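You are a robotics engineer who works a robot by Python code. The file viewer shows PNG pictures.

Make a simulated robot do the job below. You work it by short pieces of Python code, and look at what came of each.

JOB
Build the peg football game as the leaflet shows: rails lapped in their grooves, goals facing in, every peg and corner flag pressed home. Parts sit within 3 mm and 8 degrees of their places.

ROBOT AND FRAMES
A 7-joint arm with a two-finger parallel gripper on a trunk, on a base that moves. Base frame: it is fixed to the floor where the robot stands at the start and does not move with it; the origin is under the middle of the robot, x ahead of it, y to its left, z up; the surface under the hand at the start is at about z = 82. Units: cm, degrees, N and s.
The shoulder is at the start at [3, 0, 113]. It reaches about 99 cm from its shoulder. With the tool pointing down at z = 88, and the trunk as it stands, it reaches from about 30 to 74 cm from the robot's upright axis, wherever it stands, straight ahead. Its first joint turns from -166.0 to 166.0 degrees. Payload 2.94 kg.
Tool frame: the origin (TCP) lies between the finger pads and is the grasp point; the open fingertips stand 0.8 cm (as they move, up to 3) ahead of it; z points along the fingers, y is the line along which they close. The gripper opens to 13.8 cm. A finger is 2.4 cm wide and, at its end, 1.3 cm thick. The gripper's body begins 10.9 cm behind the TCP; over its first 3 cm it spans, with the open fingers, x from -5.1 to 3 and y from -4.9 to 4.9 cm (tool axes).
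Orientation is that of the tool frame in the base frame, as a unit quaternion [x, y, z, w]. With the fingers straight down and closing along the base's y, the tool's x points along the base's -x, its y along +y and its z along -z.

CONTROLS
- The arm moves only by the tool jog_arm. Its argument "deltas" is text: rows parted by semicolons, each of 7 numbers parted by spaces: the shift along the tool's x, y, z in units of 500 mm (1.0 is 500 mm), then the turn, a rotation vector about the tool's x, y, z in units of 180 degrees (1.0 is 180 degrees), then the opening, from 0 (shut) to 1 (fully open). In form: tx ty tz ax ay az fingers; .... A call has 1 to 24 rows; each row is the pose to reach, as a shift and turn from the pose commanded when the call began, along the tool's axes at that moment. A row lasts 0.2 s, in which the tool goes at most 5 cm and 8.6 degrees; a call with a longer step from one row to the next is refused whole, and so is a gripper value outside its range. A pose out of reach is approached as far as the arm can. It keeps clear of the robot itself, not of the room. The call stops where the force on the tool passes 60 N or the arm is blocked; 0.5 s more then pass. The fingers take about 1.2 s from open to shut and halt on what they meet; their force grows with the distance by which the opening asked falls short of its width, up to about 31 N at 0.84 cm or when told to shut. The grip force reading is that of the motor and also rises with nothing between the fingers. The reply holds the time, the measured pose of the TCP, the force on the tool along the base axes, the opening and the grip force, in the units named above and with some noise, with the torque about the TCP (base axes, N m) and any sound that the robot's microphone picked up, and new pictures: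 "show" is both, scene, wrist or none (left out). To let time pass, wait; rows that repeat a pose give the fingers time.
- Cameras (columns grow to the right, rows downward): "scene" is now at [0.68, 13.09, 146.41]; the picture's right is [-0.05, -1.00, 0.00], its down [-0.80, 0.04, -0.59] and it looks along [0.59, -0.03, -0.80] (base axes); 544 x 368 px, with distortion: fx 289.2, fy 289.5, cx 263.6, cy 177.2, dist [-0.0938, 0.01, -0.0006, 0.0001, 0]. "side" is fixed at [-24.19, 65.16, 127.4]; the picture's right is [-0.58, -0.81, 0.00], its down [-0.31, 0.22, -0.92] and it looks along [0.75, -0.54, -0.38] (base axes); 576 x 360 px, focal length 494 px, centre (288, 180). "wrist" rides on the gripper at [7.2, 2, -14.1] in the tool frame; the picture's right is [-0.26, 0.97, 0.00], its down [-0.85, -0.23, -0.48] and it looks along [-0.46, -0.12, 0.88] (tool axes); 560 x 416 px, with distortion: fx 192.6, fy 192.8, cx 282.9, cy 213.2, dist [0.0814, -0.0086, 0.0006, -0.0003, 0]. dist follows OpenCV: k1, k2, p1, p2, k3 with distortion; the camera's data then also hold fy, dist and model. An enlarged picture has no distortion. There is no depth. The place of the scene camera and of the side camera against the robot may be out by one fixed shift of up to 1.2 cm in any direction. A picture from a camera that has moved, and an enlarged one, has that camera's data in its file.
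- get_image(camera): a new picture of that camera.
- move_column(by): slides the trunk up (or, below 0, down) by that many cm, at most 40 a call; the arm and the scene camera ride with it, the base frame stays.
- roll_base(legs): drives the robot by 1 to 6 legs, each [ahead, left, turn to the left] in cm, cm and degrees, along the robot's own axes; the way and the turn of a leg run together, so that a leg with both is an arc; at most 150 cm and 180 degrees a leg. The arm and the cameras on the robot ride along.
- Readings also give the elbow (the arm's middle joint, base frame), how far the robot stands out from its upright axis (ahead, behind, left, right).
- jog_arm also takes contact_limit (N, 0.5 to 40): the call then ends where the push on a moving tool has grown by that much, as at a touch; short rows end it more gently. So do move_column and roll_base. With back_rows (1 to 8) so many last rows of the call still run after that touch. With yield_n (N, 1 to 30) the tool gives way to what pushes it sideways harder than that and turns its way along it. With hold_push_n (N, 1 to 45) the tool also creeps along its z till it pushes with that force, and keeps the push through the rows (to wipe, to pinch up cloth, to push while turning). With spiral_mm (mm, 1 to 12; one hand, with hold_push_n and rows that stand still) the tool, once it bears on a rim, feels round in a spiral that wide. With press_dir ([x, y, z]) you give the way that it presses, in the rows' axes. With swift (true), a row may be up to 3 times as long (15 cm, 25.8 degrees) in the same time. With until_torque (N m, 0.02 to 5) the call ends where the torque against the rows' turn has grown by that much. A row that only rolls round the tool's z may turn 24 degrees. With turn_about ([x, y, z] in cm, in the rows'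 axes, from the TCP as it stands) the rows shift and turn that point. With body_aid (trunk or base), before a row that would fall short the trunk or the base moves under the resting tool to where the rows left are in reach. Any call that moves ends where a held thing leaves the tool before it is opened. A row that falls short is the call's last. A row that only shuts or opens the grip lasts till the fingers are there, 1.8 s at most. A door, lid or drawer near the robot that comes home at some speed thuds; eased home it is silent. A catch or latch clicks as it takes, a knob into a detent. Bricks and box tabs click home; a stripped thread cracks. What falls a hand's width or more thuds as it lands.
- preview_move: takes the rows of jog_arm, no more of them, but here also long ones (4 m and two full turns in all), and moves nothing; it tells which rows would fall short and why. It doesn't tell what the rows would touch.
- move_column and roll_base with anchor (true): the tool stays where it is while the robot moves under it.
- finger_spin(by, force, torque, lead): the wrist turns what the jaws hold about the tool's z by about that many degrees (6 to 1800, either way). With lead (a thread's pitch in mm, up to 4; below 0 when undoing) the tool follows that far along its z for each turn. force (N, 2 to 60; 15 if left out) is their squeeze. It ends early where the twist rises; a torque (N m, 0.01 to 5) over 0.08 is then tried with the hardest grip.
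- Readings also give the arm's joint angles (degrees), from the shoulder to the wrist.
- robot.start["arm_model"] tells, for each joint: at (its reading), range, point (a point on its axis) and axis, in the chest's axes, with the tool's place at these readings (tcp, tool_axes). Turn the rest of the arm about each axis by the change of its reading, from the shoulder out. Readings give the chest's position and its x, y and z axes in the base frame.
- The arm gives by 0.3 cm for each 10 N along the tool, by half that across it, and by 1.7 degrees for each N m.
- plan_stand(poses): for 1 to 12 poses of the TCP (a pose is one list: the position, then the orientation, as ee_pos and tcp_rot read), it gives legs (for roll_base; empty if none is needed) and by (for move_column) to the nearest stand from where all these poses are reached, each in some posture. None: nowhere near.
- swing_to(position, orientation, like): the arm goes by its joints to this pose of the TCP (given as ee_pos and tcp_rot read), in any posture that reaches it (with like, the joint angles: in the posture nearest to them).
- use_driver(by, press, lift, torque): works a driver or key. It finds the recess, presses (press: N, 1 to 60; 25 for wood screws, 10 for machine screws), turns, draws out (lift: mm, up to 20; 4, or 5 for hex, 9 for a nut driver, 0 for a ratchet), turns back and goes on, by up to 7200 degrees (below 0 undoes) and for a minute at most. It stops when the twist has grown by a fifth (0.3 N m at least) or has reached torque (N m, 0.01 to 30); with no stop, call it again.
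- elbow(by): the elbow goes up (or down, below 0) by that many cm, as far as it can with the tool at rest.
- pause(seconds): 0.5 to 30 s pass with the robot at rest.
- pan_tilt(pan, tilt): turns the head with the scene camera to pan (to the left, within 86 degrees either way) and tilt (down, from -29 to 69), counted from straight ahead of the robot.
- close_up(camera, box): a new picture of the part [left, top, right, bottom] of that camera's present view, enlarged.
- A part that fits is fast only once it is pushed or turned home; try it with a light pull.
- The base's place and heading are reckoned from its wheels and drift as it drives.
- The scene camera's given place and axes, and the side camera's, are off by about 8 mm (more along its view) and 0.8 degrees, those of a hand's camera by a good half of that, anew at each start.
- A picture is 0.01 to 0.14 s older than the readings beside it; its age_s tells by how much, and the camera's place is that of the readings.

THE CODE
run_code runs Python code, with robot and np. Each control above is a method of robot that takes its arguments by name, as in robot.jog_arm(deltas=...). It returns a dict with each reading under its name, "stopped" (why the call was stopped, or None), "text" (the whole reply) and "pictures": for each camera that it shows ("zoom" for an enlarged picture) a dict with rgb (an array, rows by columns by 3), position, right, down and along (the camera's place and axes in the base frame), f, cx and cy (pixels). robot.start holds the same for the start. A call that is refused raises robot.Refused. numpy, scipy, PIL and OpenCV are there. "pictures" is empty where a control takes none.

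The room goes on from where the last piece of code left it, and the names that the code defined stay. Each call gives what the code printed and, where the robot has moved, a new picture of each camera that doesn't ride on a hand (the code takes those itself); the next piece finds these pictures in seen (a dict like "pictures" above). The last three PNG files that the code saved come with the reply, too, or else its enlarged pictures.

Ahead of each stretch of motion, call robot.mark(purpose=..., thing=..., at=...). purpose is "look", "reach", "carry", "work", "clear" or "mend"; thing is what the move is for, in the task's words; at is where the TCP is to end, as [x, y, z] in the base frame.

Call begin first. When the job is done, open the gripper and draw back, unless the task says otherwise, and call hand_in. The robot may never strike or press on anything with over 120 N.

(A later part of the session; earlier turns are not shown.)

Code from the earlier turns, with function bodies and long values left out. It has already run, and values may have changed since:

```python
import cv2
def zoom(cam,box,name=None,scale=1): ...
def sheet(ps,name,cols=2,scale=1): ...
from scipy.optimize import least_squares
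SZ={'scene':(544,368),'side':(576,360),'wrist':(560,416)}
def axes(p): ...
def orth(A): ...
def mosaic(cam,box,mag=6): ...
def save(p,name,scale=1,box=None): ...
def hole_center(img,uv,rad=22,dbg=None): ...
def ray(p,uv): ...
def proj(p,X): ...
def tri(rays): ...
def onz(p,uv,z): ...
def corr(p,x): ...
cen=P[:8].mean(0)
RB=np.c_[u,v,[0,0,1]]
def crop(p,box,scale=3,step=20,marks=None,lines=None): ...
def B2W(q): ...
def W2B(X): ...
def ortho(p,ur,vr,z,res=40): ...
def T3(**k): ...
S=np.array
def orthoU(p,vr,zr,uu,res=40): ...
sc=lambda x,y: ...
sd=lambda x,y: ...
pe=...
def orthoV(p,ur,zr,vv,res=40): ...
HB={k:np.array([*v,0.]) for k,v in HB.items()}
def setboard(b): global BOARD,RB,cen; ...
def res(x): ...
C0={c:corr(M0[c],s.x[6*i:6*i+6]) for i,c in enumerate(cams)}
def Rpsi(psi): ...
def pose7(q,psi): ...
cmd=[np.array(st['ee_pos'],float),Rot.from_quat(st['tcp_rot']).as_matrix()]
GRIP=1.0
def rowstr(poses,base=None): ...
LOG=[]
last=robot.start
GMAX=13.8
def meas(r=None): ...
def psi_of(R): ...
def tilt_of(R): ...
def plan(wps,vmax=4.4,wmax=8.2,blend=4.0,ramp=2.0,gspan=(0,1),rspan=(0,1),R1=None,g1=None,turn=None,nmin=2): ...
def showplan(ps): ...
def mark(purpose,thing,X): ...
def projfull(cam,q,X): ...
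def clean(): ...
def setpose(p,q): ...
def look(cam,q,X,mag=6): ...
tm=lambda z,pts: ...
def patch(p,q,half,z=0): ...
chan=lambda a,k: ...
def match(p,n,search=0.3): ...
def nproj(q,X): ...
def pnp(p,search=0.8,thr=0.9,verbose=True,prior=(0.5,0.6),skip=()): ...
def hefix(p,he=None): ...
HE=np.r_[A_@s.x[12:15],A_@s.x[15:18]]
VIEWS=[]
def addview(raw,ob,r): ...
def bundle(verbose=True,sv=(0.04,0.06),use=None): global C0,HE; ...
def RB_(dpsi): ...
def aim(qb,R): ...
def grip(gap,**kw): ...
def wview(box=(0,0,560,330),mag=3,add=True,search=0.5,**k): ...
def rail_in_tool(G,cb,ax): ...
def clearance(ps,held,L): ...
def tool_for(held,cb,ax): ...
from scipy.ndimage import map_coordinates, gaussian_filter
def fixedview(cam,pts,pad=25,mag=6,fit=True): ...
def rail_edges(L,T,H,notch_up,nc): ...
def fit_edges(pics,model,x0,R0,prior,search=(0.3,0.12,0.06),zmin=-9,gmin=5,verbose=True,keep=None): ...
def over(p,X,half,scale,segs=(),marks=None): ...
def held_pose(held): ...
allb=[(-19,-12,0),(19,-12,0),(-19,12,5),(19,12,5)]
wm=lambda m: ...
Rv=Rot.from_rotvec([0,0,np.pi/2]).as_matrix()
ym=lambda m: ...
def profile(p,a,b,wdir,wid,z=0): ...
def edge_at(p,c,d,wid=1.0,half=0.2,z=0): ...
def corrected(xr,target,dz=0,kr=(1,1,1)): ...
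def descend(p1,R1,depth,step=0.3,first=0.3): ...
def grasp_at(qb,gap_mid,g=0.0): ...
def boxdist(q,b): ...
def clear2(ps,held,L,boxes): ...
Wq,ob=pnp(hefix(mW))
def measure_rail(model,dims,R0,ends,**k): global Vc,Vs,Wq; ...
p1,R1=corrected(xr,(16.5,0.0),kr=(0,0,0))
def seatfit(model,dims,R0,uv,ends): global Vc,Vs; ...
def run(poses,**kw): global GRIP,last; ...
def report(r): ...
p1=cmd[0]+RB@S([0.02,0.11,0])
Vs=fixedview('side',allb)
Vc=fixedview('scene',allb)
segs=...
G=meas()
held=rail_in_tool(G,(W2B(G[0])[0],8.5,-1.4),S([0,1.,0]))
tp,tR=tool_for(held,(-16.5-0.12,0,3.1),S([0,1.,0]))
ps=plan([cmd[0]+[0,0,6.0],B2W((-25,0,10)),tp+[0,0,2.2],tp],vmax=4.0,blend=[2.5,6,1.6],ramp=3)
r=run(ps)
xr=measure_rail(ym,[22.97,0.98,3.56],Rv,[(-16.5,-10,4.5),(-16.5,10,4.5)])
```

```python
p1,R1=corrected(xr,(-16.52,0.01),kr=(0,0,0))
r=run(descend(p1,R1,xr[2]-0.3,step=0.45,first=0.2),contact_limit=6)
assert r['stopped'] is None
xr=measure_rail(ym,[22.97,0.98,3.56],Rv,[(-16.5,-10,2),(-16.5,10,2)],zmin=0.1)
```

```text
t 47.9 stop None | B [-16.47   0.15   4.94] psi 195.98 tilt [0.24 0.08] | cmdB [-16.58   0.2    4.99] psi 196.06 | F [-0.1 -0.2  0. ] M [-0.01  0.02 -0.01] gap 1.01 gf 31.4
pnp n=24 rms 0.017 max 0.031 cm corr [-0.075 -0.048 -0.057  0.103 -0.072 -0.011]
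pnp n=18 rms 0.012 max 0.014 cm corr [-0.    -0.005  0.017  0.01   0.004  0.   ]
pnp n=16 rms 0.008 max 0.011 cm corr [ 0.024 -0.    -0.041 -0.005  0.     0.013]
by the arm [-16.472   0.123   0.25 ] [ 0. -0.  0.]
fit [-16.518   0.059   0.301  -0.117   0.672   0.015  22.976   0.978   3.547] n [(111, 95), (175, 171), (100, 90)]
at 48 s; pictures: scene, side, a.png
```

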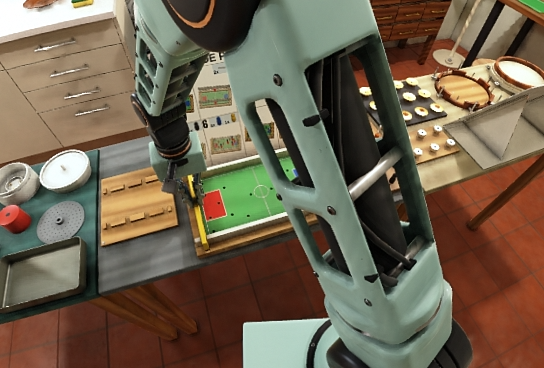

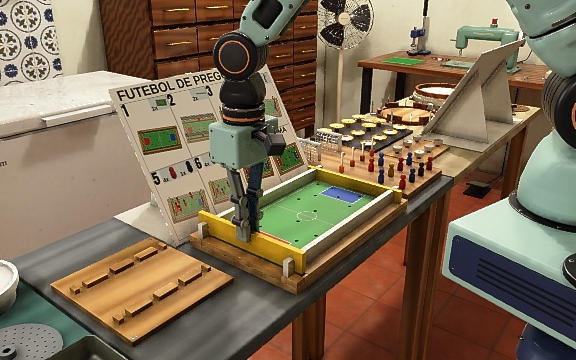

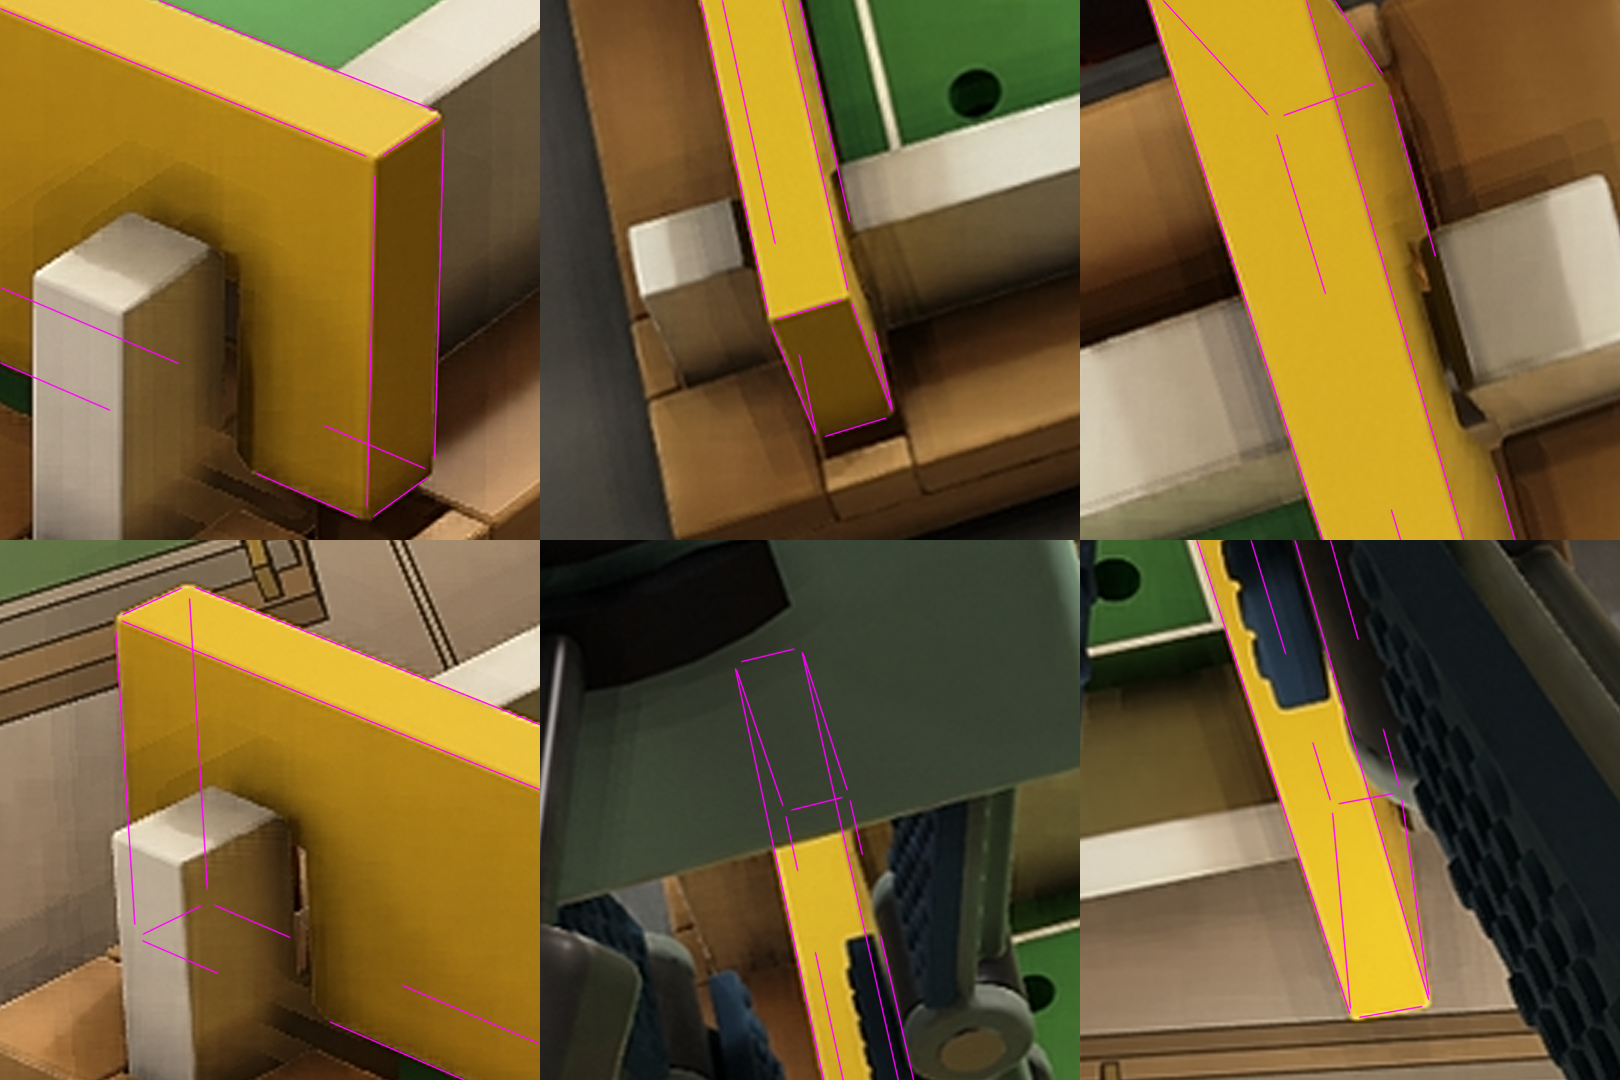

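```python
p1,R1=corrected(xr,(-16.505,0.0),kr=(0,0,0))
zs=meas()[0][2]
r=run(descend(p1,R1,xr[2]+1.0+0.14,step=0.3,first=0.1),contact_limit=6)
print('sank',zs-meas()[0][2],'of',xr[2]+1)
seatfit(ym,[22.97,0.98,3.56],Rv,(-16.5,0),[(-16.5,-10,1),(-16.5,10,1)])
```

```text
t 49.6 stop None | B [-16.61  -0.     3.75] psi 195.99 tilt [0.26 0.2 ] | cmdB [-16.56   0.14   3.55] psi 196.06 | F [0.1 0.4 4. ] M [-0.23 -0.06  0.04] gap 1.01 gf 31.3
sank 1.1899999999999977 of 1.300766693177194
pnp n=19 rms 0.011 max 0.015 cm corr [ 0.    -0.005  0.015  0.007  0.006  0.001]
pnp n=14 rms 0.008 max 0.014 cm corr [ 0.009  0.001 -0.019  0.    -0.012  0.004]
fit [-16.54   -0.006  -0.985  -0.018   0.74    0.067  22.984   0.983   3.56 ] n [(123, 122), (95, 88)]
at 50 s; pictures: scene, side, a.png
```

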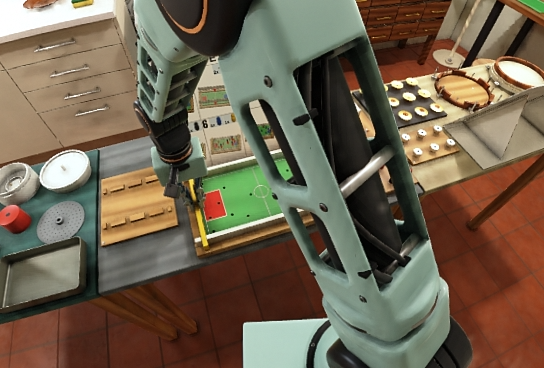

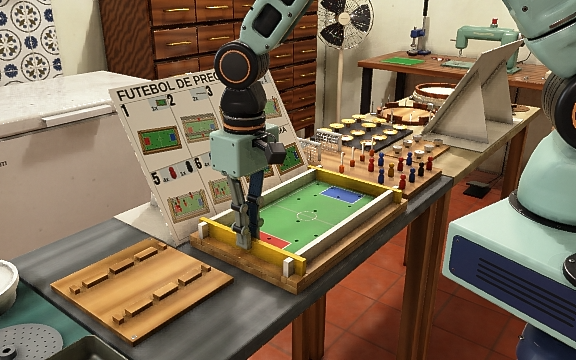

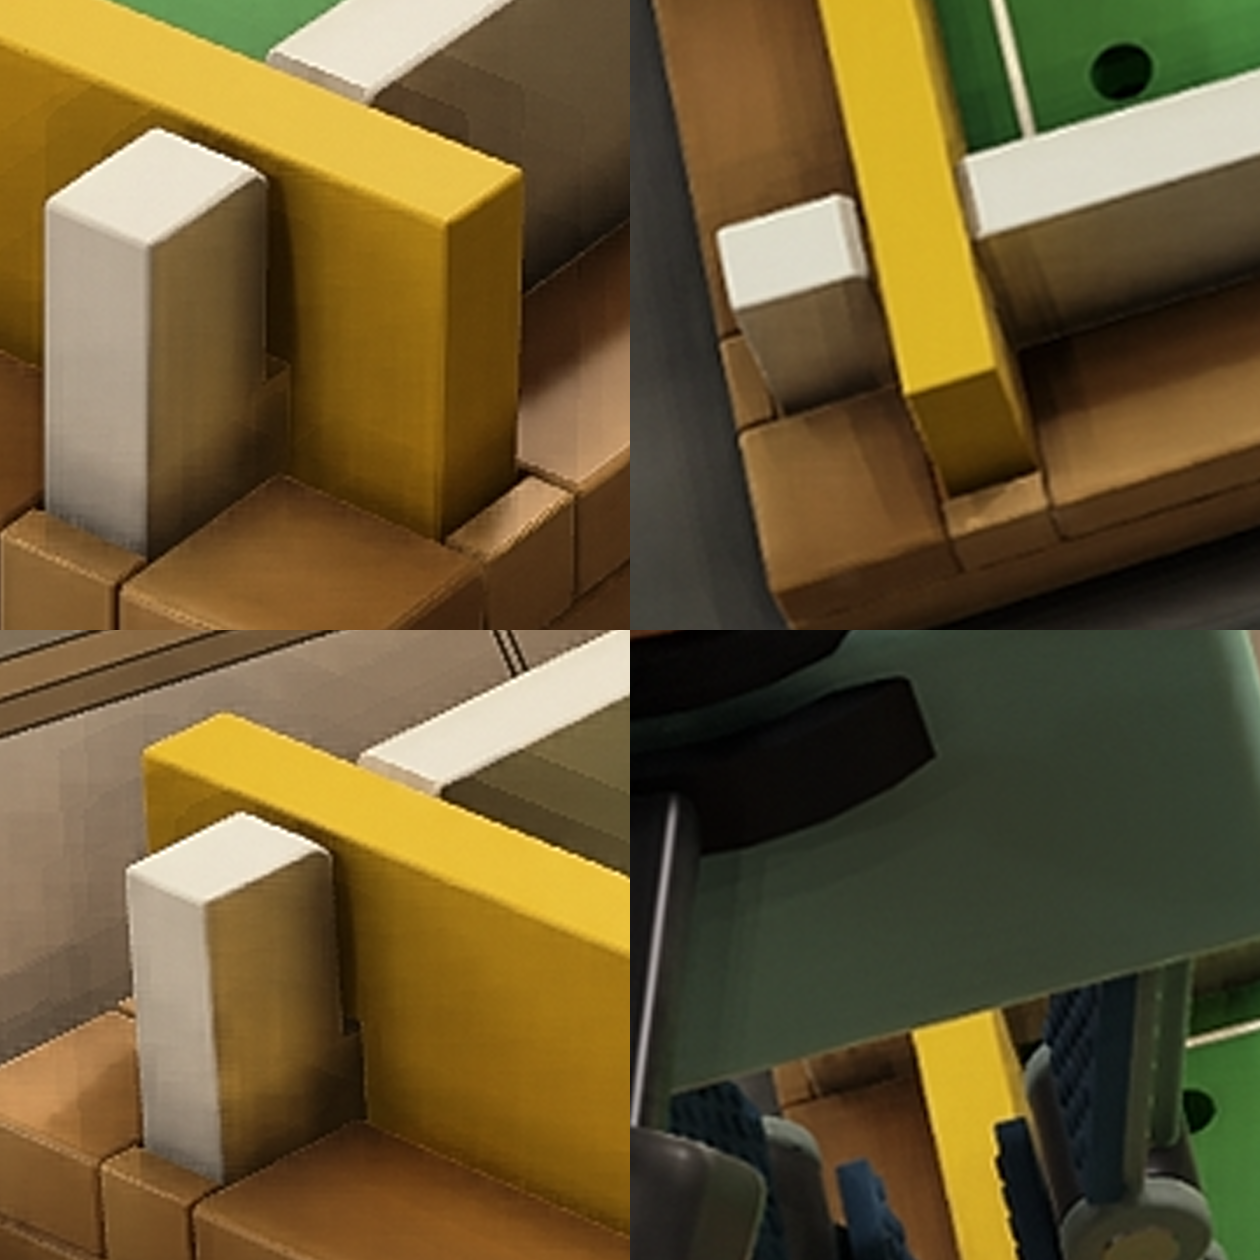

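```python
def contour(parts,o,a,cp):
    P=[];T=[];I=[]
    for k,pt in enumerate(parts):
        ty=pt[0]; zc=pt[1] if ty!='side' else (pt[1]+pt[2])/2
        w=cp-(o+a*zc); w/=np.linalg.norm(w); n=np.cross(a,w); n/=np.linalg.norm(n); e=np.cross(n,a)
        if ty=='side':
            _,z0,z1,r0,r1,N=pt
            for t in (np.arange(N)+.5)/N:
                for sg in(-1,1): P.append(o+a*(z0+(z1-z0)*t)+sg*n*(r0+(r1-r0)*t)); T.append(a*(z1-z0)+sg*n*(r1-r0)); I.append(k)
        elif ty=='rim':
            _,z,r,ph,N=pt
            for f in np.radians(np.linspace(-ph,ph,N)): P.append(o+a*z+r*(np.cos(f)*e+np.sin(f)*n)); T.append(-np.sin(f)*e+np.cos(f)*n); I.append(k)
        elif ty=='back':
            _,z,r,ph,N=pt
            for f in np.radians(np.linspace(-ph,ph,N)): P.append(o+a*z+r*(-np.cos(f)*e+np.sin(f)*n)); T.append(np.sin(f)*e+np.cos(f)*n); I.append(k)
        elif ty=='sph':
            _,z,r,ph,N=pt; m=np.cross(w,n); m*=np.sign(m@a)
            for f in np.radians(np.linspace(-ph,ph,N)): P.append(o+a*z+r*(np.cos(f)*m+np.sin(f)*n)); T.append(-np.sin(f)*m+np.cos(f)*n); I.append(k)
    T=S(T); return S(P),T/np.linalg.norm(T,axis=1)[:,None],S(I)
def seg_box(o,X,lo,hi):
    d=X-o; d=np.where(abs(d)<1e-9,1e-9,d); t0=(lo-o)/d; t1=(hi-o)/d
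    a=np.minimum(t0,t1).max(1); b=np.maximum(t0,t1).min(1); return (a<b)&(a<0.9995)&(b>0)
RAILS=[((-18.5,9,-1),(18.5,10,2.62)),((-18.5,-10,-1),(18.5,-9,2.62)),((16,-11.5,-1),(17,11.5,2.62)),((-17,-11.5,-1),(-16,11.5,2.62))]
def hidden(cp,X,tool=None,gap=None,rails=True):
    h=np.zeros(len(X),bool)
    if rails:
        for lo,hi in RAILS: h|=seg_box(W2B(cp),W2B(X),S(lo)-0.05,S(hi)+0.05)
    if tool is not None:
        o=tool[1].T@(cp-tool[0]); Q=(X-tool[0])@tool[1]; g=gap/2
        for sg in(-1,1):
            for lo,hi in(((-1.28,g+0.03,-1),(1.28,g+1.45,2.9)),((-1.5,g+0.03,-7),(1.5,g+2.4,-0.1))):
                a,b=S(lo)*[1,sg,1],S(hi)*[1,sg,1]; h|=seg_box(o,Q,np.minimum(a,b),np.maximum(a,b))
    return h
def fit_rev(pics,model,x0,prior,search=(0.25,0.12,0.06,0.05),tool=None,gap=None,rails=True,gmin=5,verbose=True,wts=None,zmin=None):
    """x: origin (board), lean of the top toward u and v (deg), further model numbers"""
    x0=np.array(x0,float); x=x0.copy(); prior=S(prior,float); gs=[]
    for p in pics:
        c=proj(p,B2W(x0[:3]+[0,0,2])); h=int(5*p['f']/np.linalg.norm(p['position']-B2W(x0[:3])))
        l,t=max(0,int(c[0])-h),max(0,int(c[1])-h); sub=p['rgb'][t:max(t+1,int(c[1])+h),l:max(l+1,int(c[0])+h)]
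        gs.append((gaussian_filter(sub.astype(np.float32),(0.7,0.7,0)) if sub.size else np.zeros((1,1,3)),S([l,t])))
    def con(x,p):
        a=RB@S([np.tan(np.radians(x[3])),np.tan(np.radians(x[4])),1]); return contour(model(x[5:]),B2W(x[:3]),a/np.linalg.norm(a),p['position'])
    for se in search:
        O=[]
        for k,(p,(g,lt)) in enumerate(zip(pics,gs)):
            X,T,I=con(x,p); hid=hidden(p['position'],X,tool,gap,rails); UV=proj(p,X); TV=proj(p,X+T*0.01)-UV; TV/=np.linalg.norm(TV,axis=1)[:,None]; rec=[]
            if zmin is not None: hid|=W2B(X)[:,2]<zmin
            for i in np.where(~hid)[0]:
                uv,tv=UV[i],TV[i]; nv=S([-tv[1],tv[0]]); D=np.linalg.norm(X[i]-p['position'])
                w=max(2.0,se*p['f']/D); ts=np.arange(-w-1,w+1.01,0.25); pts=uv+ts[:,None]*nv-0.5-lt
                if pts.min()<2 or pts[:,0].max()>g.shape[1]-3 or pts[:,1].max()>g.shape[0]-3: continue
                pr=np.mean([np.stack([map_coordinates(g[...,c],[pts[:,1]+o*tv[1],pts[:,0]+o*tv[0]],order=1) for c in range(3)],1) for o in(-0.7,0.7)],0)
                gr=np.linalg.norm(pr[4:]-pr[:-4],axis=1); tt=ts[2:-2]; j=(gr*np.exp(-0.5*(tt/w)**2)).argmax()
                if gr[j]<gmin or j<3 or j>len(gr)-4: continue
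                sl=slice(max(0,j-4),j+5); wv=np.clip(gr[sl]-0.5*gr[j],0,None); o=(tt[sl]*wv).sum()/wv.sum()
                rec.append((i,*(uv+o*nv),*nv,D/p['f']/(0.02 if wts is None else wts[k])))
            O.append(S(rec).reshape(-1,6))
        def f(x):
            r=[]
            for p,o in zip(pics,O):
                if len(o): r.append(((proj(p,con(x,p)[0][o[:,0].astype(int)])-o[:,1:3])*o[:,3:5]).sum(1)*o[:,5])
            return np.r_[np.concatenate(r) if r else [],(x-x0)/prior]
        def rho(z):
            n=len(z)-len(x0); out=np.array([z,np.ones_like(z),np.zeros_like(z)]); c=2.25
            t=1+z[:n]/c; out[0,:n]=c*np.log(t); out[1,:n]=1/t; out[2,:n]=-1/(c*t*t); return out
        so=least_squares(f,x,loss=rho,x_scale=prior); x=so.x
    k=0;st=[]
    for o in O: st.append((len(o),int((abs(so.fun[k:k+len(o)])<2).sum()))); k+=len(o)
    if verbose: print('fit',x,st)
    return x,[(proj(p,con(x,p)[0][o[:,0].astype(int)]),o[:,1:3]) for p,o in zip(pics,O)],st
def revshow(pics,x,dbg,half=3.2,size=540,zc=2):
    out=[]
    for p,(m,o) in zip(pics,dbg):
        X=B2W(x[:3]+[0,0,zc]); h=half*p['f']/np.linalg.norm(p['position']-X); c=proj(p,X); l,t=int(c[0]-h),int(c[1]-h); sc_=size/(2*int(h))
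        im=crop(p,[l,t,l+2*int(h),t+2*int(h)],sc_,0)
        for q in m: cv2.circle(im,tuple(int(round(z)) for z in ((q-[l,t])*sc_-0.5)*16),20,(0,255,255),-1,cv2.LINE_AA,4)
        out.append(im)
    return out
flagm=lambda m:[('side',0.1,m[1]-0.1,m[0],m[0],6),('rim',0,m[0],70,12),('side',2.0,m[3]-0.15,m[2],m[2],10),('back',m[3],m[2],80,7)]
pegm=lambda m:[('side',0.1,1.2,m[0],m[0]-0.02,6),('rim',0,m[0],70,12),('sph',m[2],m[1],115,22)]
TRAY={}; ims=[]
st3=[C0['wrist'],C0['side'],C0['scene']]
for k in('f1','f2','f3','f4'):
    q=T3(scene=sc(*pe[k][0]),side=sd(*pe[k][1]))[0]; pics=st3 if k=='f1' else st3[1:]
    x_,dbg,_=fit_rev(pics,flagm,[q[0],q[1],-0.4,0,0,0.55,1.3,0.23,4.85],[.2,.2,.2,.3,.3,.05,.01,.05,.2],rails=False); TRAY[k]=x_
    if k=='f1': ims+=revshow(pics,x_,dbg)
for k in ['redA','blueA','blueB','yellow','redB','blueC','redC','blueD','black','redD']:
    q=T3(scene=sc(*pe[k][0]),side=sd(*pe[k][1]))[0]; pics=st3 if k[-1]!='A' else st3[1:]
    print(k,end=' '); x_,dbg,_=fit_rev(pics,pegm,[q[0],q[1],-0.4,0,0,0.7,0.6,2.72],[.2,.2,.2,.3,.3,.05,.05,.2],rails=False); TRAY[k]=x_
    if k=='redC': ims+=revshow(pics,x_,dbg)
sheet(ims,'a.png',3)
```

```text
fit [24.497  7.605 -0.415 -0.096  0.042  0.59   1.3    0.248  4.915] [(51, 51), (51, 51), (51, 51)]
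fit [29.3    7.603 -0.418  0.138  0.066  0.589  1.3    0.24   4.919] [(51, 51), (51, 49)]
fit [34.111  7.607 -0.411 -0.153  0.031  0.592  1.3    0.248  4.92 ] [(51, 51), (51, 51)]
fit [38.912  7.606 -0.415 -0.083  0.084  0.593  1.3    0.25   4.921] [(51, 51), (51, 51)]
redA fit [29.324  2.415 -0.413 -0.134 -0.054  0.701  0.619  2.654] [(46, 42), (46, 46)]
blueA fit [34.14   2.422 -0.414 -0.208 -0.122  0.698  0.619  2.663] [(46, 46), (46, 46)]
blueB fit [24.529 -2.787 -0.404 -0.33  -0.14   0.698  0.619  2.676] [(46, 46), (46, 45), (46, 46)]
yellow fit [29.324 -2.797 -0.422  0.131  0.18   0.7    0.624  2.716] [(43, 38), (46, 44), (45, 38)]
redB fit [34.133 -2.791 -0.401 -0.33  -0.107  0.698  0.62   2.654] [(44, 43), (46, 45), (46, 46)]
blueC fit [38.944 -2.788 -0.401 -0.211 -0.018  0.694  0.62   2.663] [(46, 36), (46, 46), (46, 46)]
redC fit [24.531 -7.994 -0.401 -0.269 -0.108  0.698  0.621  2.659] [(46, 46), (46, 45), (46, 46)]
blueD fit [29.337 -7.992 -0.392 -0.284 -0.093  0.695  0.621  2.66 ] [(46, 45), (46, 46), (46, 46)]
black fit [34.135 -7.994 -0.384 -0.305 -0.084  0.696  0.619  2.648] [(46, 46), (46, 43), (46, 46)]
redD fit [38.933 -7.997 -0.403 -0.059 -0.077  0.698  0.625  2.662] [(44, 30), (46, 46), (42, 42)]
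at 50 s; pictures: a.png
```

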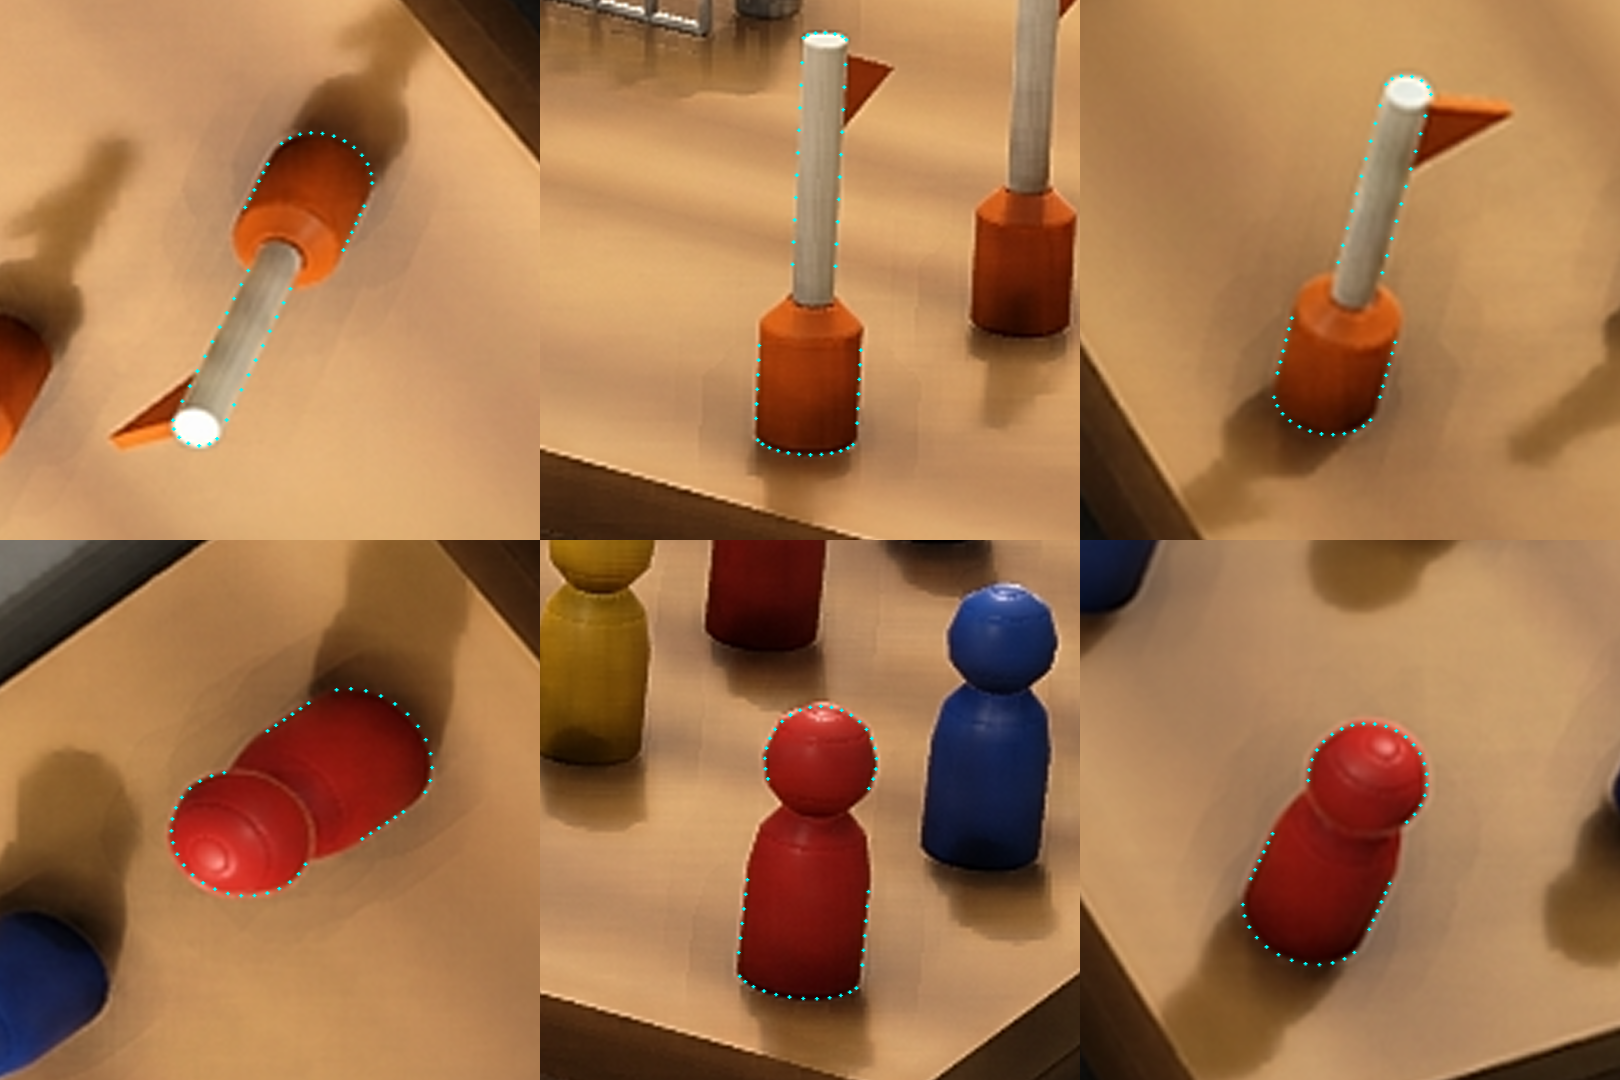

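```python
x=bundle(verbose=False,sv=(0.06,0.06)); print(BOARD,HE)
mark('clear','second yellow rail',cmd[0]+[0,0,4])
r=grip(2.4)
tp=B2W((24.5-0.08,7.6,5.15))
ps=plan([cmd[0]+[0,0,5.8],tp+[0,0,4.6],tp+[0,0,1.0],tp],R1=RB_(90),g1=2.0/GMAX,vmax=4.4,blend=[2.8,2.2,0.4],rspan=(0.1,0.85),gspan=(0.1,0.5),ramp=3)
print(len(ps))
mark('reach','first corner flag',tp)
r=run(ps)
def wzoom(X,mag=4):
    w=robot.get_image(camera='wrist')['pictures']['wrist']
    q=hefix(w); W,H=SZ['wrist']; c=projfull('wrist',q,X); ww,h=W/mag,H/mag
    l=np.clip(c[0]-ww/2,0,W-ww); t=np.clip(c[1]-h/2,0,H-h)
    p=robot.close_up(camera='wrist',box=[int(round(l)),int(round(t)),int(round(l+ww)),int(round(t+h))])['pictures']['zoom']; clean()
    return p
MOUNT=None
zr=wzoom(B2W((24.5,7.6,2)),5); zw=hefix(zr)
w0=robot.start['pictures']['wrist']; p_,R_=meas(robot.start); print(R_.T@(w0['position']-p_)); p_,R_=meas(); print(R_.T@(zr['position']-p_), axes(zr)@R_)
zs_=look('side',C0['side'],B2W((24.5,7.6,3))); zc_=look('scene',C0['scene'],B2W((24.5,7.6,3)))
FL=[0.592,1.3,0.248,4.92]
x_,dbg,_=fit_rev([zw],flagm,[24.5,7.6,-0.41,0,0]+FL,[.3,.3,.05,.3,.3,.002,.002,.002,.01],tool=meas(),gap=2.0)
sheet(revshow([zw],x_,dbg,size=800)+[crop(zs_,[108,0,468,360],800/360,0)],'a.png',2)
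```

```text
[43.332 12.681 84.634 15.87 ] [0.211 0.28  0.264 0.394 0.299 0.079]
t 50.2 stop None | B [-16.61   0.03   3.54] psi 195.99 tilt [0.26 0.2 ] | cmdB [-16.58   0.14   3.55] psi 196.06 | F [ 0.8 -0.1  0.7] M [-0.02 -0.02  0.  ] gap 2.39 gf 0.1
    {'mean force': [-0.35, 0.19, 0.78]}
18
t 54.1 stop None | B [24.45  7.51  5.29] psi 105.69 tilt [-0.05 -0.32] | cmdB [24.42  7.6   5.15] psi 105.87 | F [-0.2  0.8  0. ] M [0.03 0.02 0.  ] gap 1.95 gf 0.1
[  7.25    2.098 -13.966]
[  7.27    2.033 -14.016] [[-0.26   0.965 -0.001]
 [-0.849 -0.229 -0.476]
 [-0.46  -0.123  0.879]]
fit [24.428  7.663 -0.432 -0.068 -0.008  0.592  1.3    0.246  4.919] [(45, 44)]
at 54 s; pictures: scene, side, a.png
```

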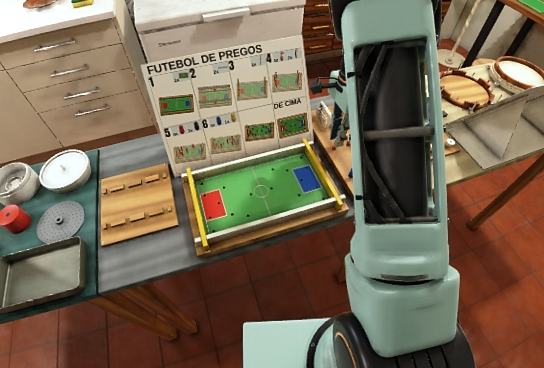

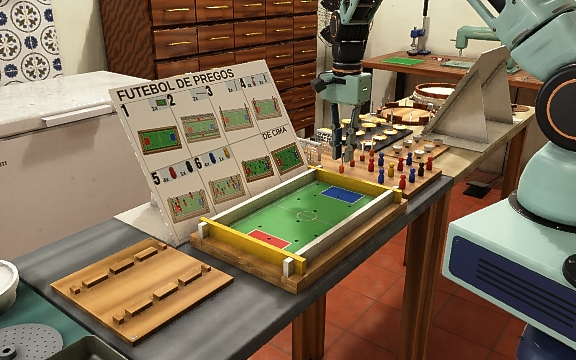

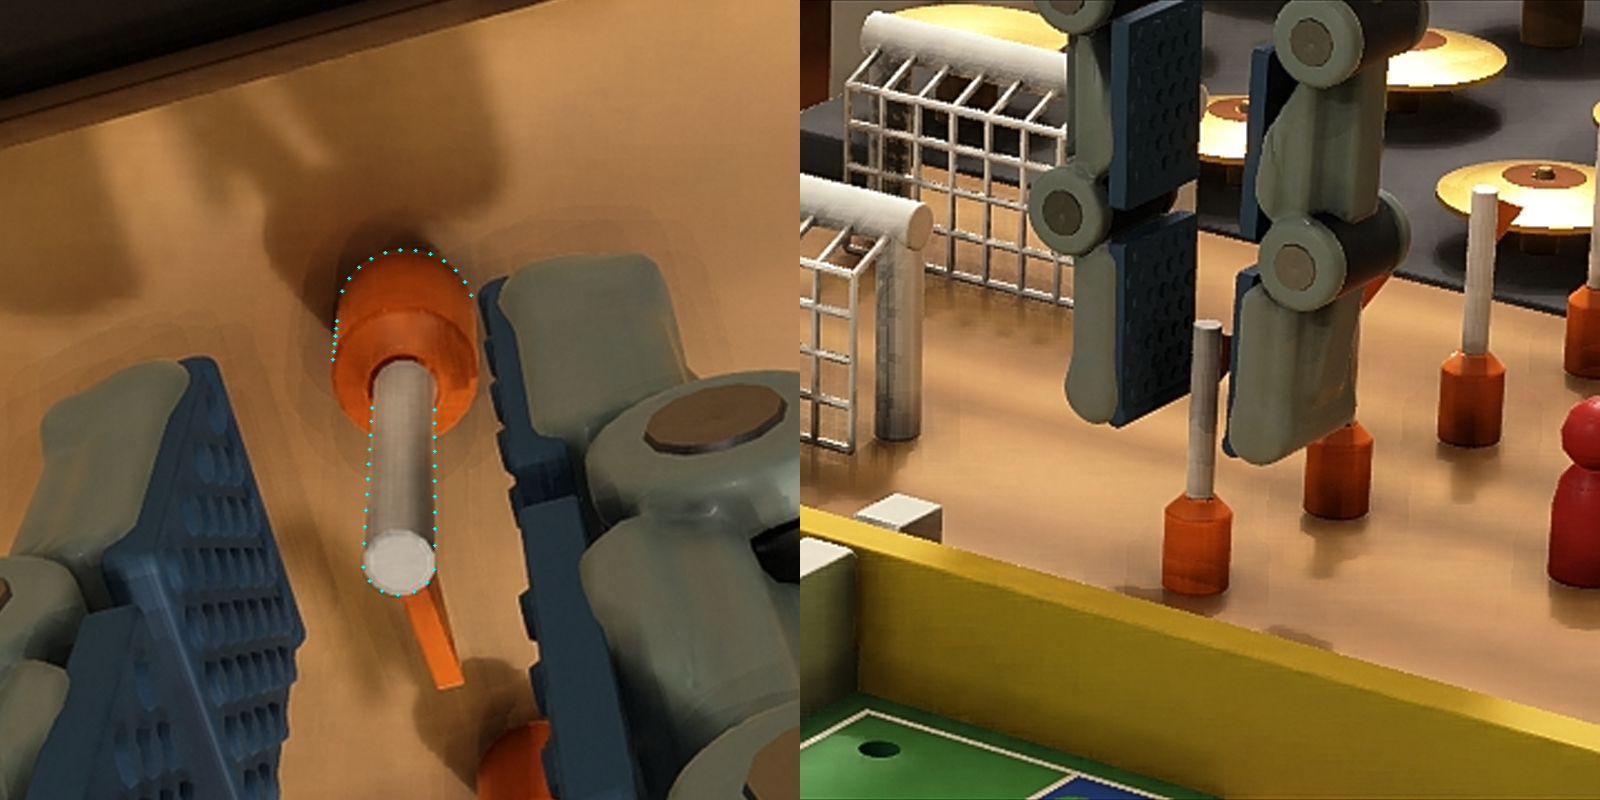

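```python
MP=np.mean([v['tool'][1].T@(v['raw']['position']-v['tool'][0]) for v in VIEWS],0); MA=orth(np.mean([orth(axes(v['raw']))@v['tool'][1] for v in VIEWS],0))
print(MP,MA)
def tool_from_raw(raw):
    R=orth(axes(raw)).T@MA; return np.array(raw['position'])-R@MP,R
def tool_from_cam(q):
    """tool pose from a corrected hand-camera pose"""
    nom=hefix(dict(position=MP,right=MA[0],down=MA[1],along=MA[2])); R=orth(axes(q)).T@orth(axes(nom)); return np.array(q['position'])-R@nom['position'],R
Tt=tool_from_cam(zw); o=Tt[1].T@(B2W(x_[:3]+[0,0,3.8])-Tt[0]); print('pole in tool',o,'tool',W2B(Tt[0]))
def shut_with(dy,gap_mid,dx=0,dz=0):
    p1=cmd[0]+cmd[1]@S([dx,dy,dz])
    return run([(p1,cmd[1].copy(),gap_mid/GMAX),(p1,cmd[1].copy(),0)])
r=shut_with(o[1],1.3)
zr=wzoom(B2W((24.5,7.6,2)),5); zw=hefix(zr); Tt=tool_from_cam(zw)
x_,dbg,_=fit_rev([zw],flagm,[24.45,7.63,-0.41,0,0]+FL,[.3,.3,.05,1,1,.002,.002,.002,.01],tool=Tt,gap=0.5)
print('pole in tool',Tt[1].T@(B2W(x_[:3]+[0,0,3.8])-Tt[0]),'tool',W2B(Tt[0]))
zs_=look('side',C0['side'],B2W((24.5,7.6,3)))
sheet(revshow([zw],x_,dbg,size=800)+[crop(zs_,[108,0,468,360],800/360,0)],'a.png',2)
```

```text
[  7.289   1.995 -14.014] [[-0.261  0.965  0.001]
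 [-0.849 -0.23  -0.475]
 [-0.459 -0.125  0.88 ]]
pole in tool [0.054 0.101 1.925] tool [24.482  7.57   5.293]
t 55.3 stop None | B [24.55  7.74  5.31] psi 105.78 tilt [0.18 0.14] | cmdB [24.42  7.7   5.15] psi 105.87 | F [ 0.9 -0.1  0.2] M [-0.    0.02  0.02] gap 0.48 gf 28.8
fit [24.504  7.629 -0.409 -0.08   0.546  0.592  1.3    0.248  4.92 ] [(22, 21)]
pole in tool [ 0.079 -0.043  1.941] tool [24.58   7.669  5.332]
at 55 s; pictures: scene, side, a.png
```

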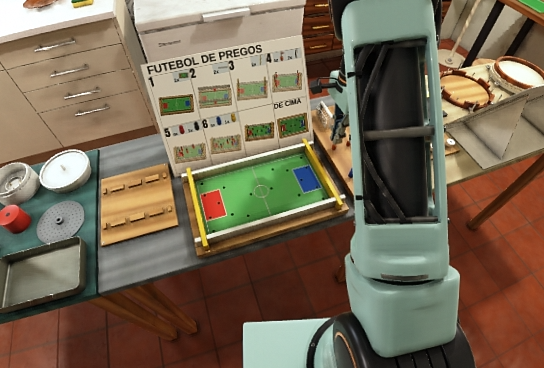

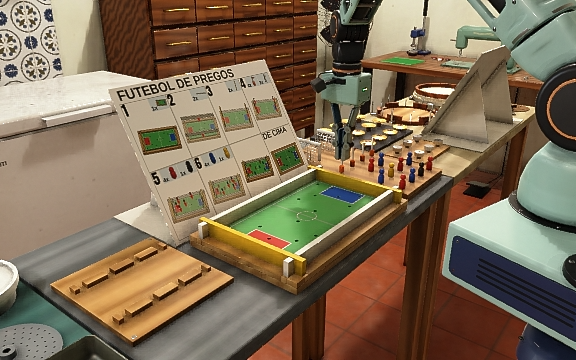

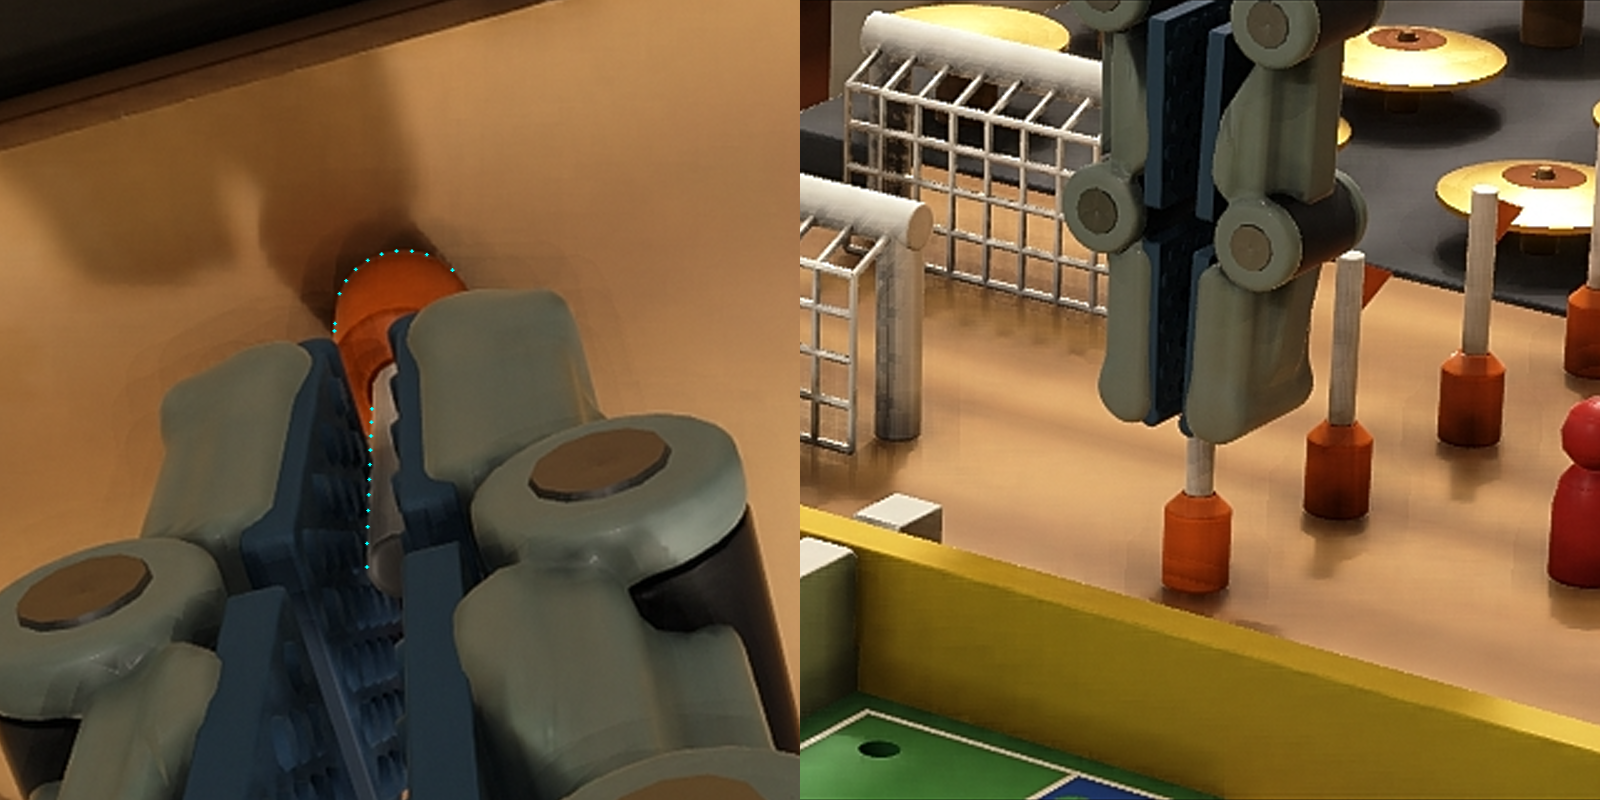

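```python
inT=Tt[1].T@(B2W(x_[:3])-Tt[0]); print(inT)
def carry_part(hole,hz,zc,R1=None,turn=None,via=(),uoff=-0.05,**k):
    R=cmd[1] if R1 is None else R1
    tp=B2W((hole[0]+uoff,hole[1],hz))-R@inT
    top=lambda p:S([p[0],p[1],cen[2]+zc])
    z0=W2B(cmd[0])[2]; z1=W2B(tp)[2]
    wps=[top(cmd[0])]+[B2W((*v,zc)) for v in via]+[top(tp),tp]
    return plan(wps,R1=R1,turn=turn,vmax=4.2,blend=[max(0.5,zc-z0-2.6)]+[5]*len(via)+[max(0.5,min(2.0,zc-z1-1.2))],ramp=3,**k),tp
ps,tp=carry_part(HB['fFR'],1.6,10.6)
showplan(ps)
```

```text
[ 0.086 -0.049  5.741]
[24.4  7.7  5.7] 105.9 0.0
[24.4  7.7  7.3] 105.9 0.0
[23.7  7.7  9.9] 105.9 0.0
[20.2  7.5 10.6] 105.9 0.0
[16.4  7.3 10.6] 105.9 0.0
[14.3  7.3  9.5] 105.9 0.0
[14.1  7.2  7.9] 105.9 0.0
[14.1  7.2  7.3] 105.9 0.0
at 55 s; pictures: none, as the robot has not moved
```

```python
mark('carry','first corner flag',B2W((14.1,7.2,5.7)))
r=run(ps)
def measure_part(model,dims,hole,show=True,size=540):
    global Wq,Vs,Vc,Tt,zw,PICS
    mW=mosaic('wrist',[0,0,560,330],3); Wq,ob=pnp(hefix(mW))
    if len(ob)>=8: addview(mW,ob,last)
    Tt=tool_from_cam(Wq); est=W2B(Tt[0]+Tt[1]@inT)
    zw=look('wrist',Wq,B2W(est+[0,0,1]),5)
    Vs=look('side',C0['side'],B2W(est+[0,0,1])); 
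    Vc=look('scene',C0['scene'],B2W(est+[0,0,1])); 
    Vc,_=pnp(Vc,search=0.25,thr=0.85,prior=(0.02,0.04),verbose=False); Vs,_=pnp(Vs,search=0.25,thr=0.85,prior=(0.01,0.02),verbose=False)
    print('by the hand',est,'tool',W2B(Tt[0]),'tilt',tilt_of(Tt[1]))
    PICS=[zw,Vs,Vc]
    x_,dbg,st=fit_rev(PICS,model,[*est,0,0]+dims,[.15,.15,.08,.7,.7]+[.002]*len(dims),tool=Tt,gap=last['finger_gap'],search=(0.15,0.1,0.06,0.05),wts=(0.012,0.02,0.02))
    if show: sheet(revshow(PICS,x_,dbg,half=2.6,size=size,zc=0.3),'a.png',3)
    return x_
xp=measure_part(flagm,FL,HB['fFR'])
```

```text
t 57.3 stop None | B [14.2   7.15  7.39] psi 105.78 tilt [0.18 0.14] | cmdB [14.14  7.25  7.34] psi 105.87 | F [ 0.3 -0.3  0.3] M [ 0.    0.   -0.03] gap 0.48 gf 28.8
pnp n=13 rms 0.015 max 0.024 cm corr [-0.074  0.044 -0.064 -0.124 -0.043  0.015]
by the hand [14.188  7.101  1.715] tool [14.24   7.138  7.457] tilt [0.334 0.113]
fit [14.16   7.117  1.806  0.456  0.213  0.595  1.3    0.248  4.92 ] [(23, 22), (25, 22), (23, 19)]
at 57 s; pictures: scene, side, a.png
```

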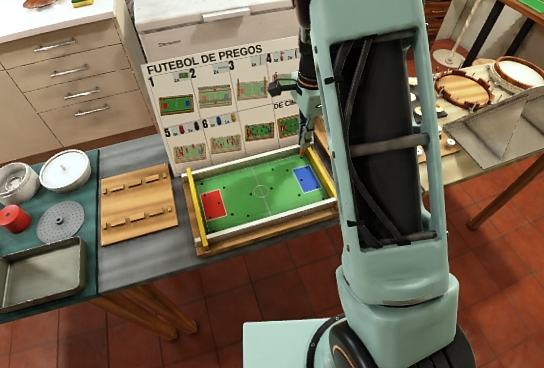

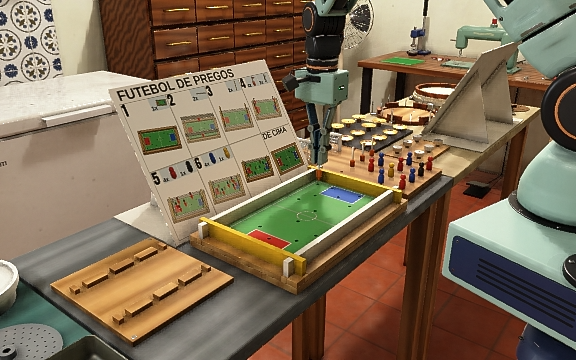

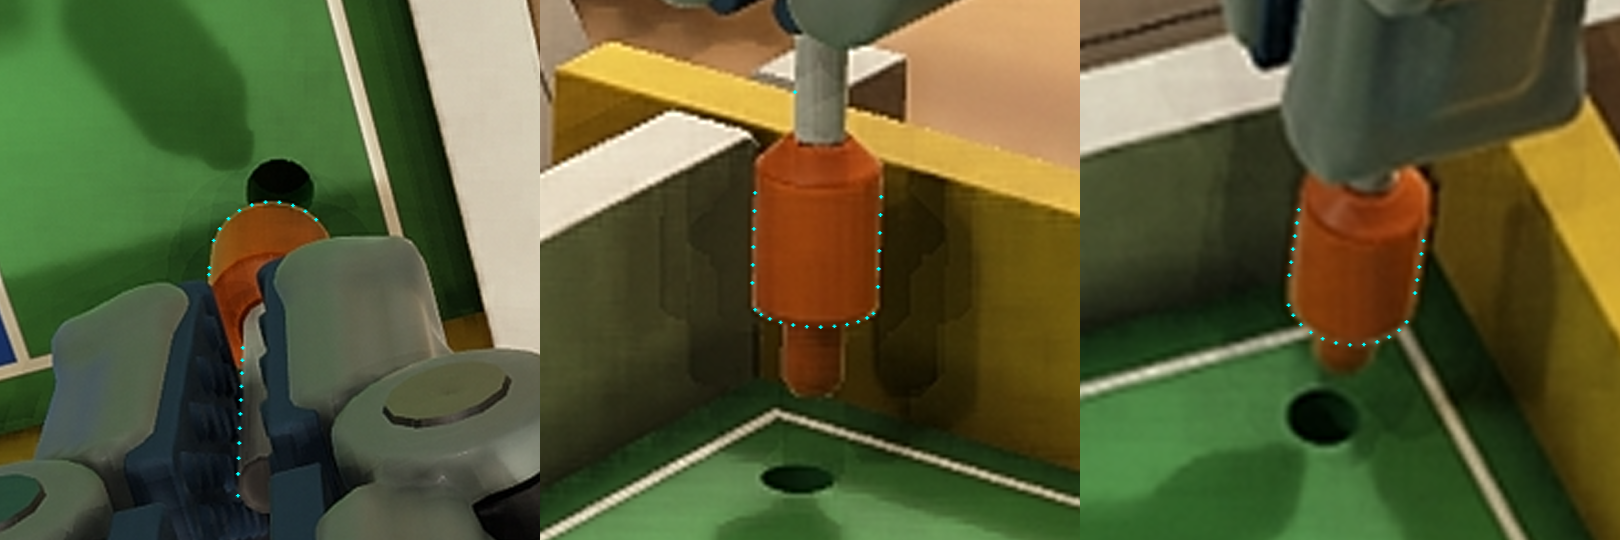

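```python
def insert(xp,hole,over=0.35,limit=14,step=0.3):
    tip=xp[:2]-0.9*np.tan(np.radians(xp[3:5]))
    d=S([*(S(hole[:2])-tip),0]); p1=cmd[0]+RB@d; z0=meas()[0][2]
    r=run(descend(p1,cmd[1].copy(),xp[2]+over,step=step,first=0.15),contact_limit=limit)
    print('trim',d[:2],'sank %.2f of %.2f'%(z0-meas()[0][2],xp[2])); return r
mark('work','first corner flag',B2W((14.1,7.2,5.65)))
r=insert(xp,HB['fFR']); print(r['text'])
xp=measure_part(flagm,FL,HB['fFR'])
```

```text
t 59.3 stop None | B [14.22  7.31  5.68] psi 105.85 tilt [0. 0.] | cmdB [14.08  7.33  5.18] psi 105.87 | F [-0.9 -2.   6.5] M [-0.15  0.04 -0.01] gap 0.48 gf 28.6
    {'heard': 'snap'}
trim [-0.053  0.086] sank 1.71 of 1.81
t: 59.3
ee_pos: [54.25, 1.0, 90.31]
tcp_rot: [0.603, 0.798, 0.0, 0.0]
wrist_force: [-2.2, 0.3, 6.5]
moment: [0.0, 0.16, -0.01]
finger_gap: 0.48
gripper_force: 28.6
joint angles: [-17.6, 38.6, -22.1, 98.5, 18.7, 46.7, 61.1]
elbow: [27.1, 6.34, 138.95]
joints allow a turn about the tool's z of: [140.0, -290.0]
trunk travel left (down, up): [-35.0, 10.3]
robot x, y, heading: [0.06, 0.18, -0.1]
stands out: [59.6, 28.3, 28.3, 28.3]
chest position: [0.01, 0.02, 112.94]
chest axes: [[1.0, 0.0, 0.0008], [0.0, 1.0, 0.0], [-0.0008, 0.0, 1.0]]
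head pan, tilt: [-2.7, 53.6]
heard: snap
pnp n=12 rms 0.016 max 0.026 cm corr [ 0.1    0.075 -0.109 -0.023 -0.008  0.028]
by the hand [14.126  7.217 -0.101] tool [14.191  7.269  5.64 ] tilt [ 0.198 -0.041]
fit [14.101  7.209 -0.004  0.348  0.831  0.594  1.3    0.248  4.92 ] [(22, 21), (25, 24), (23, 23)]
at 59 s; pictures: scene, side, a.png
```

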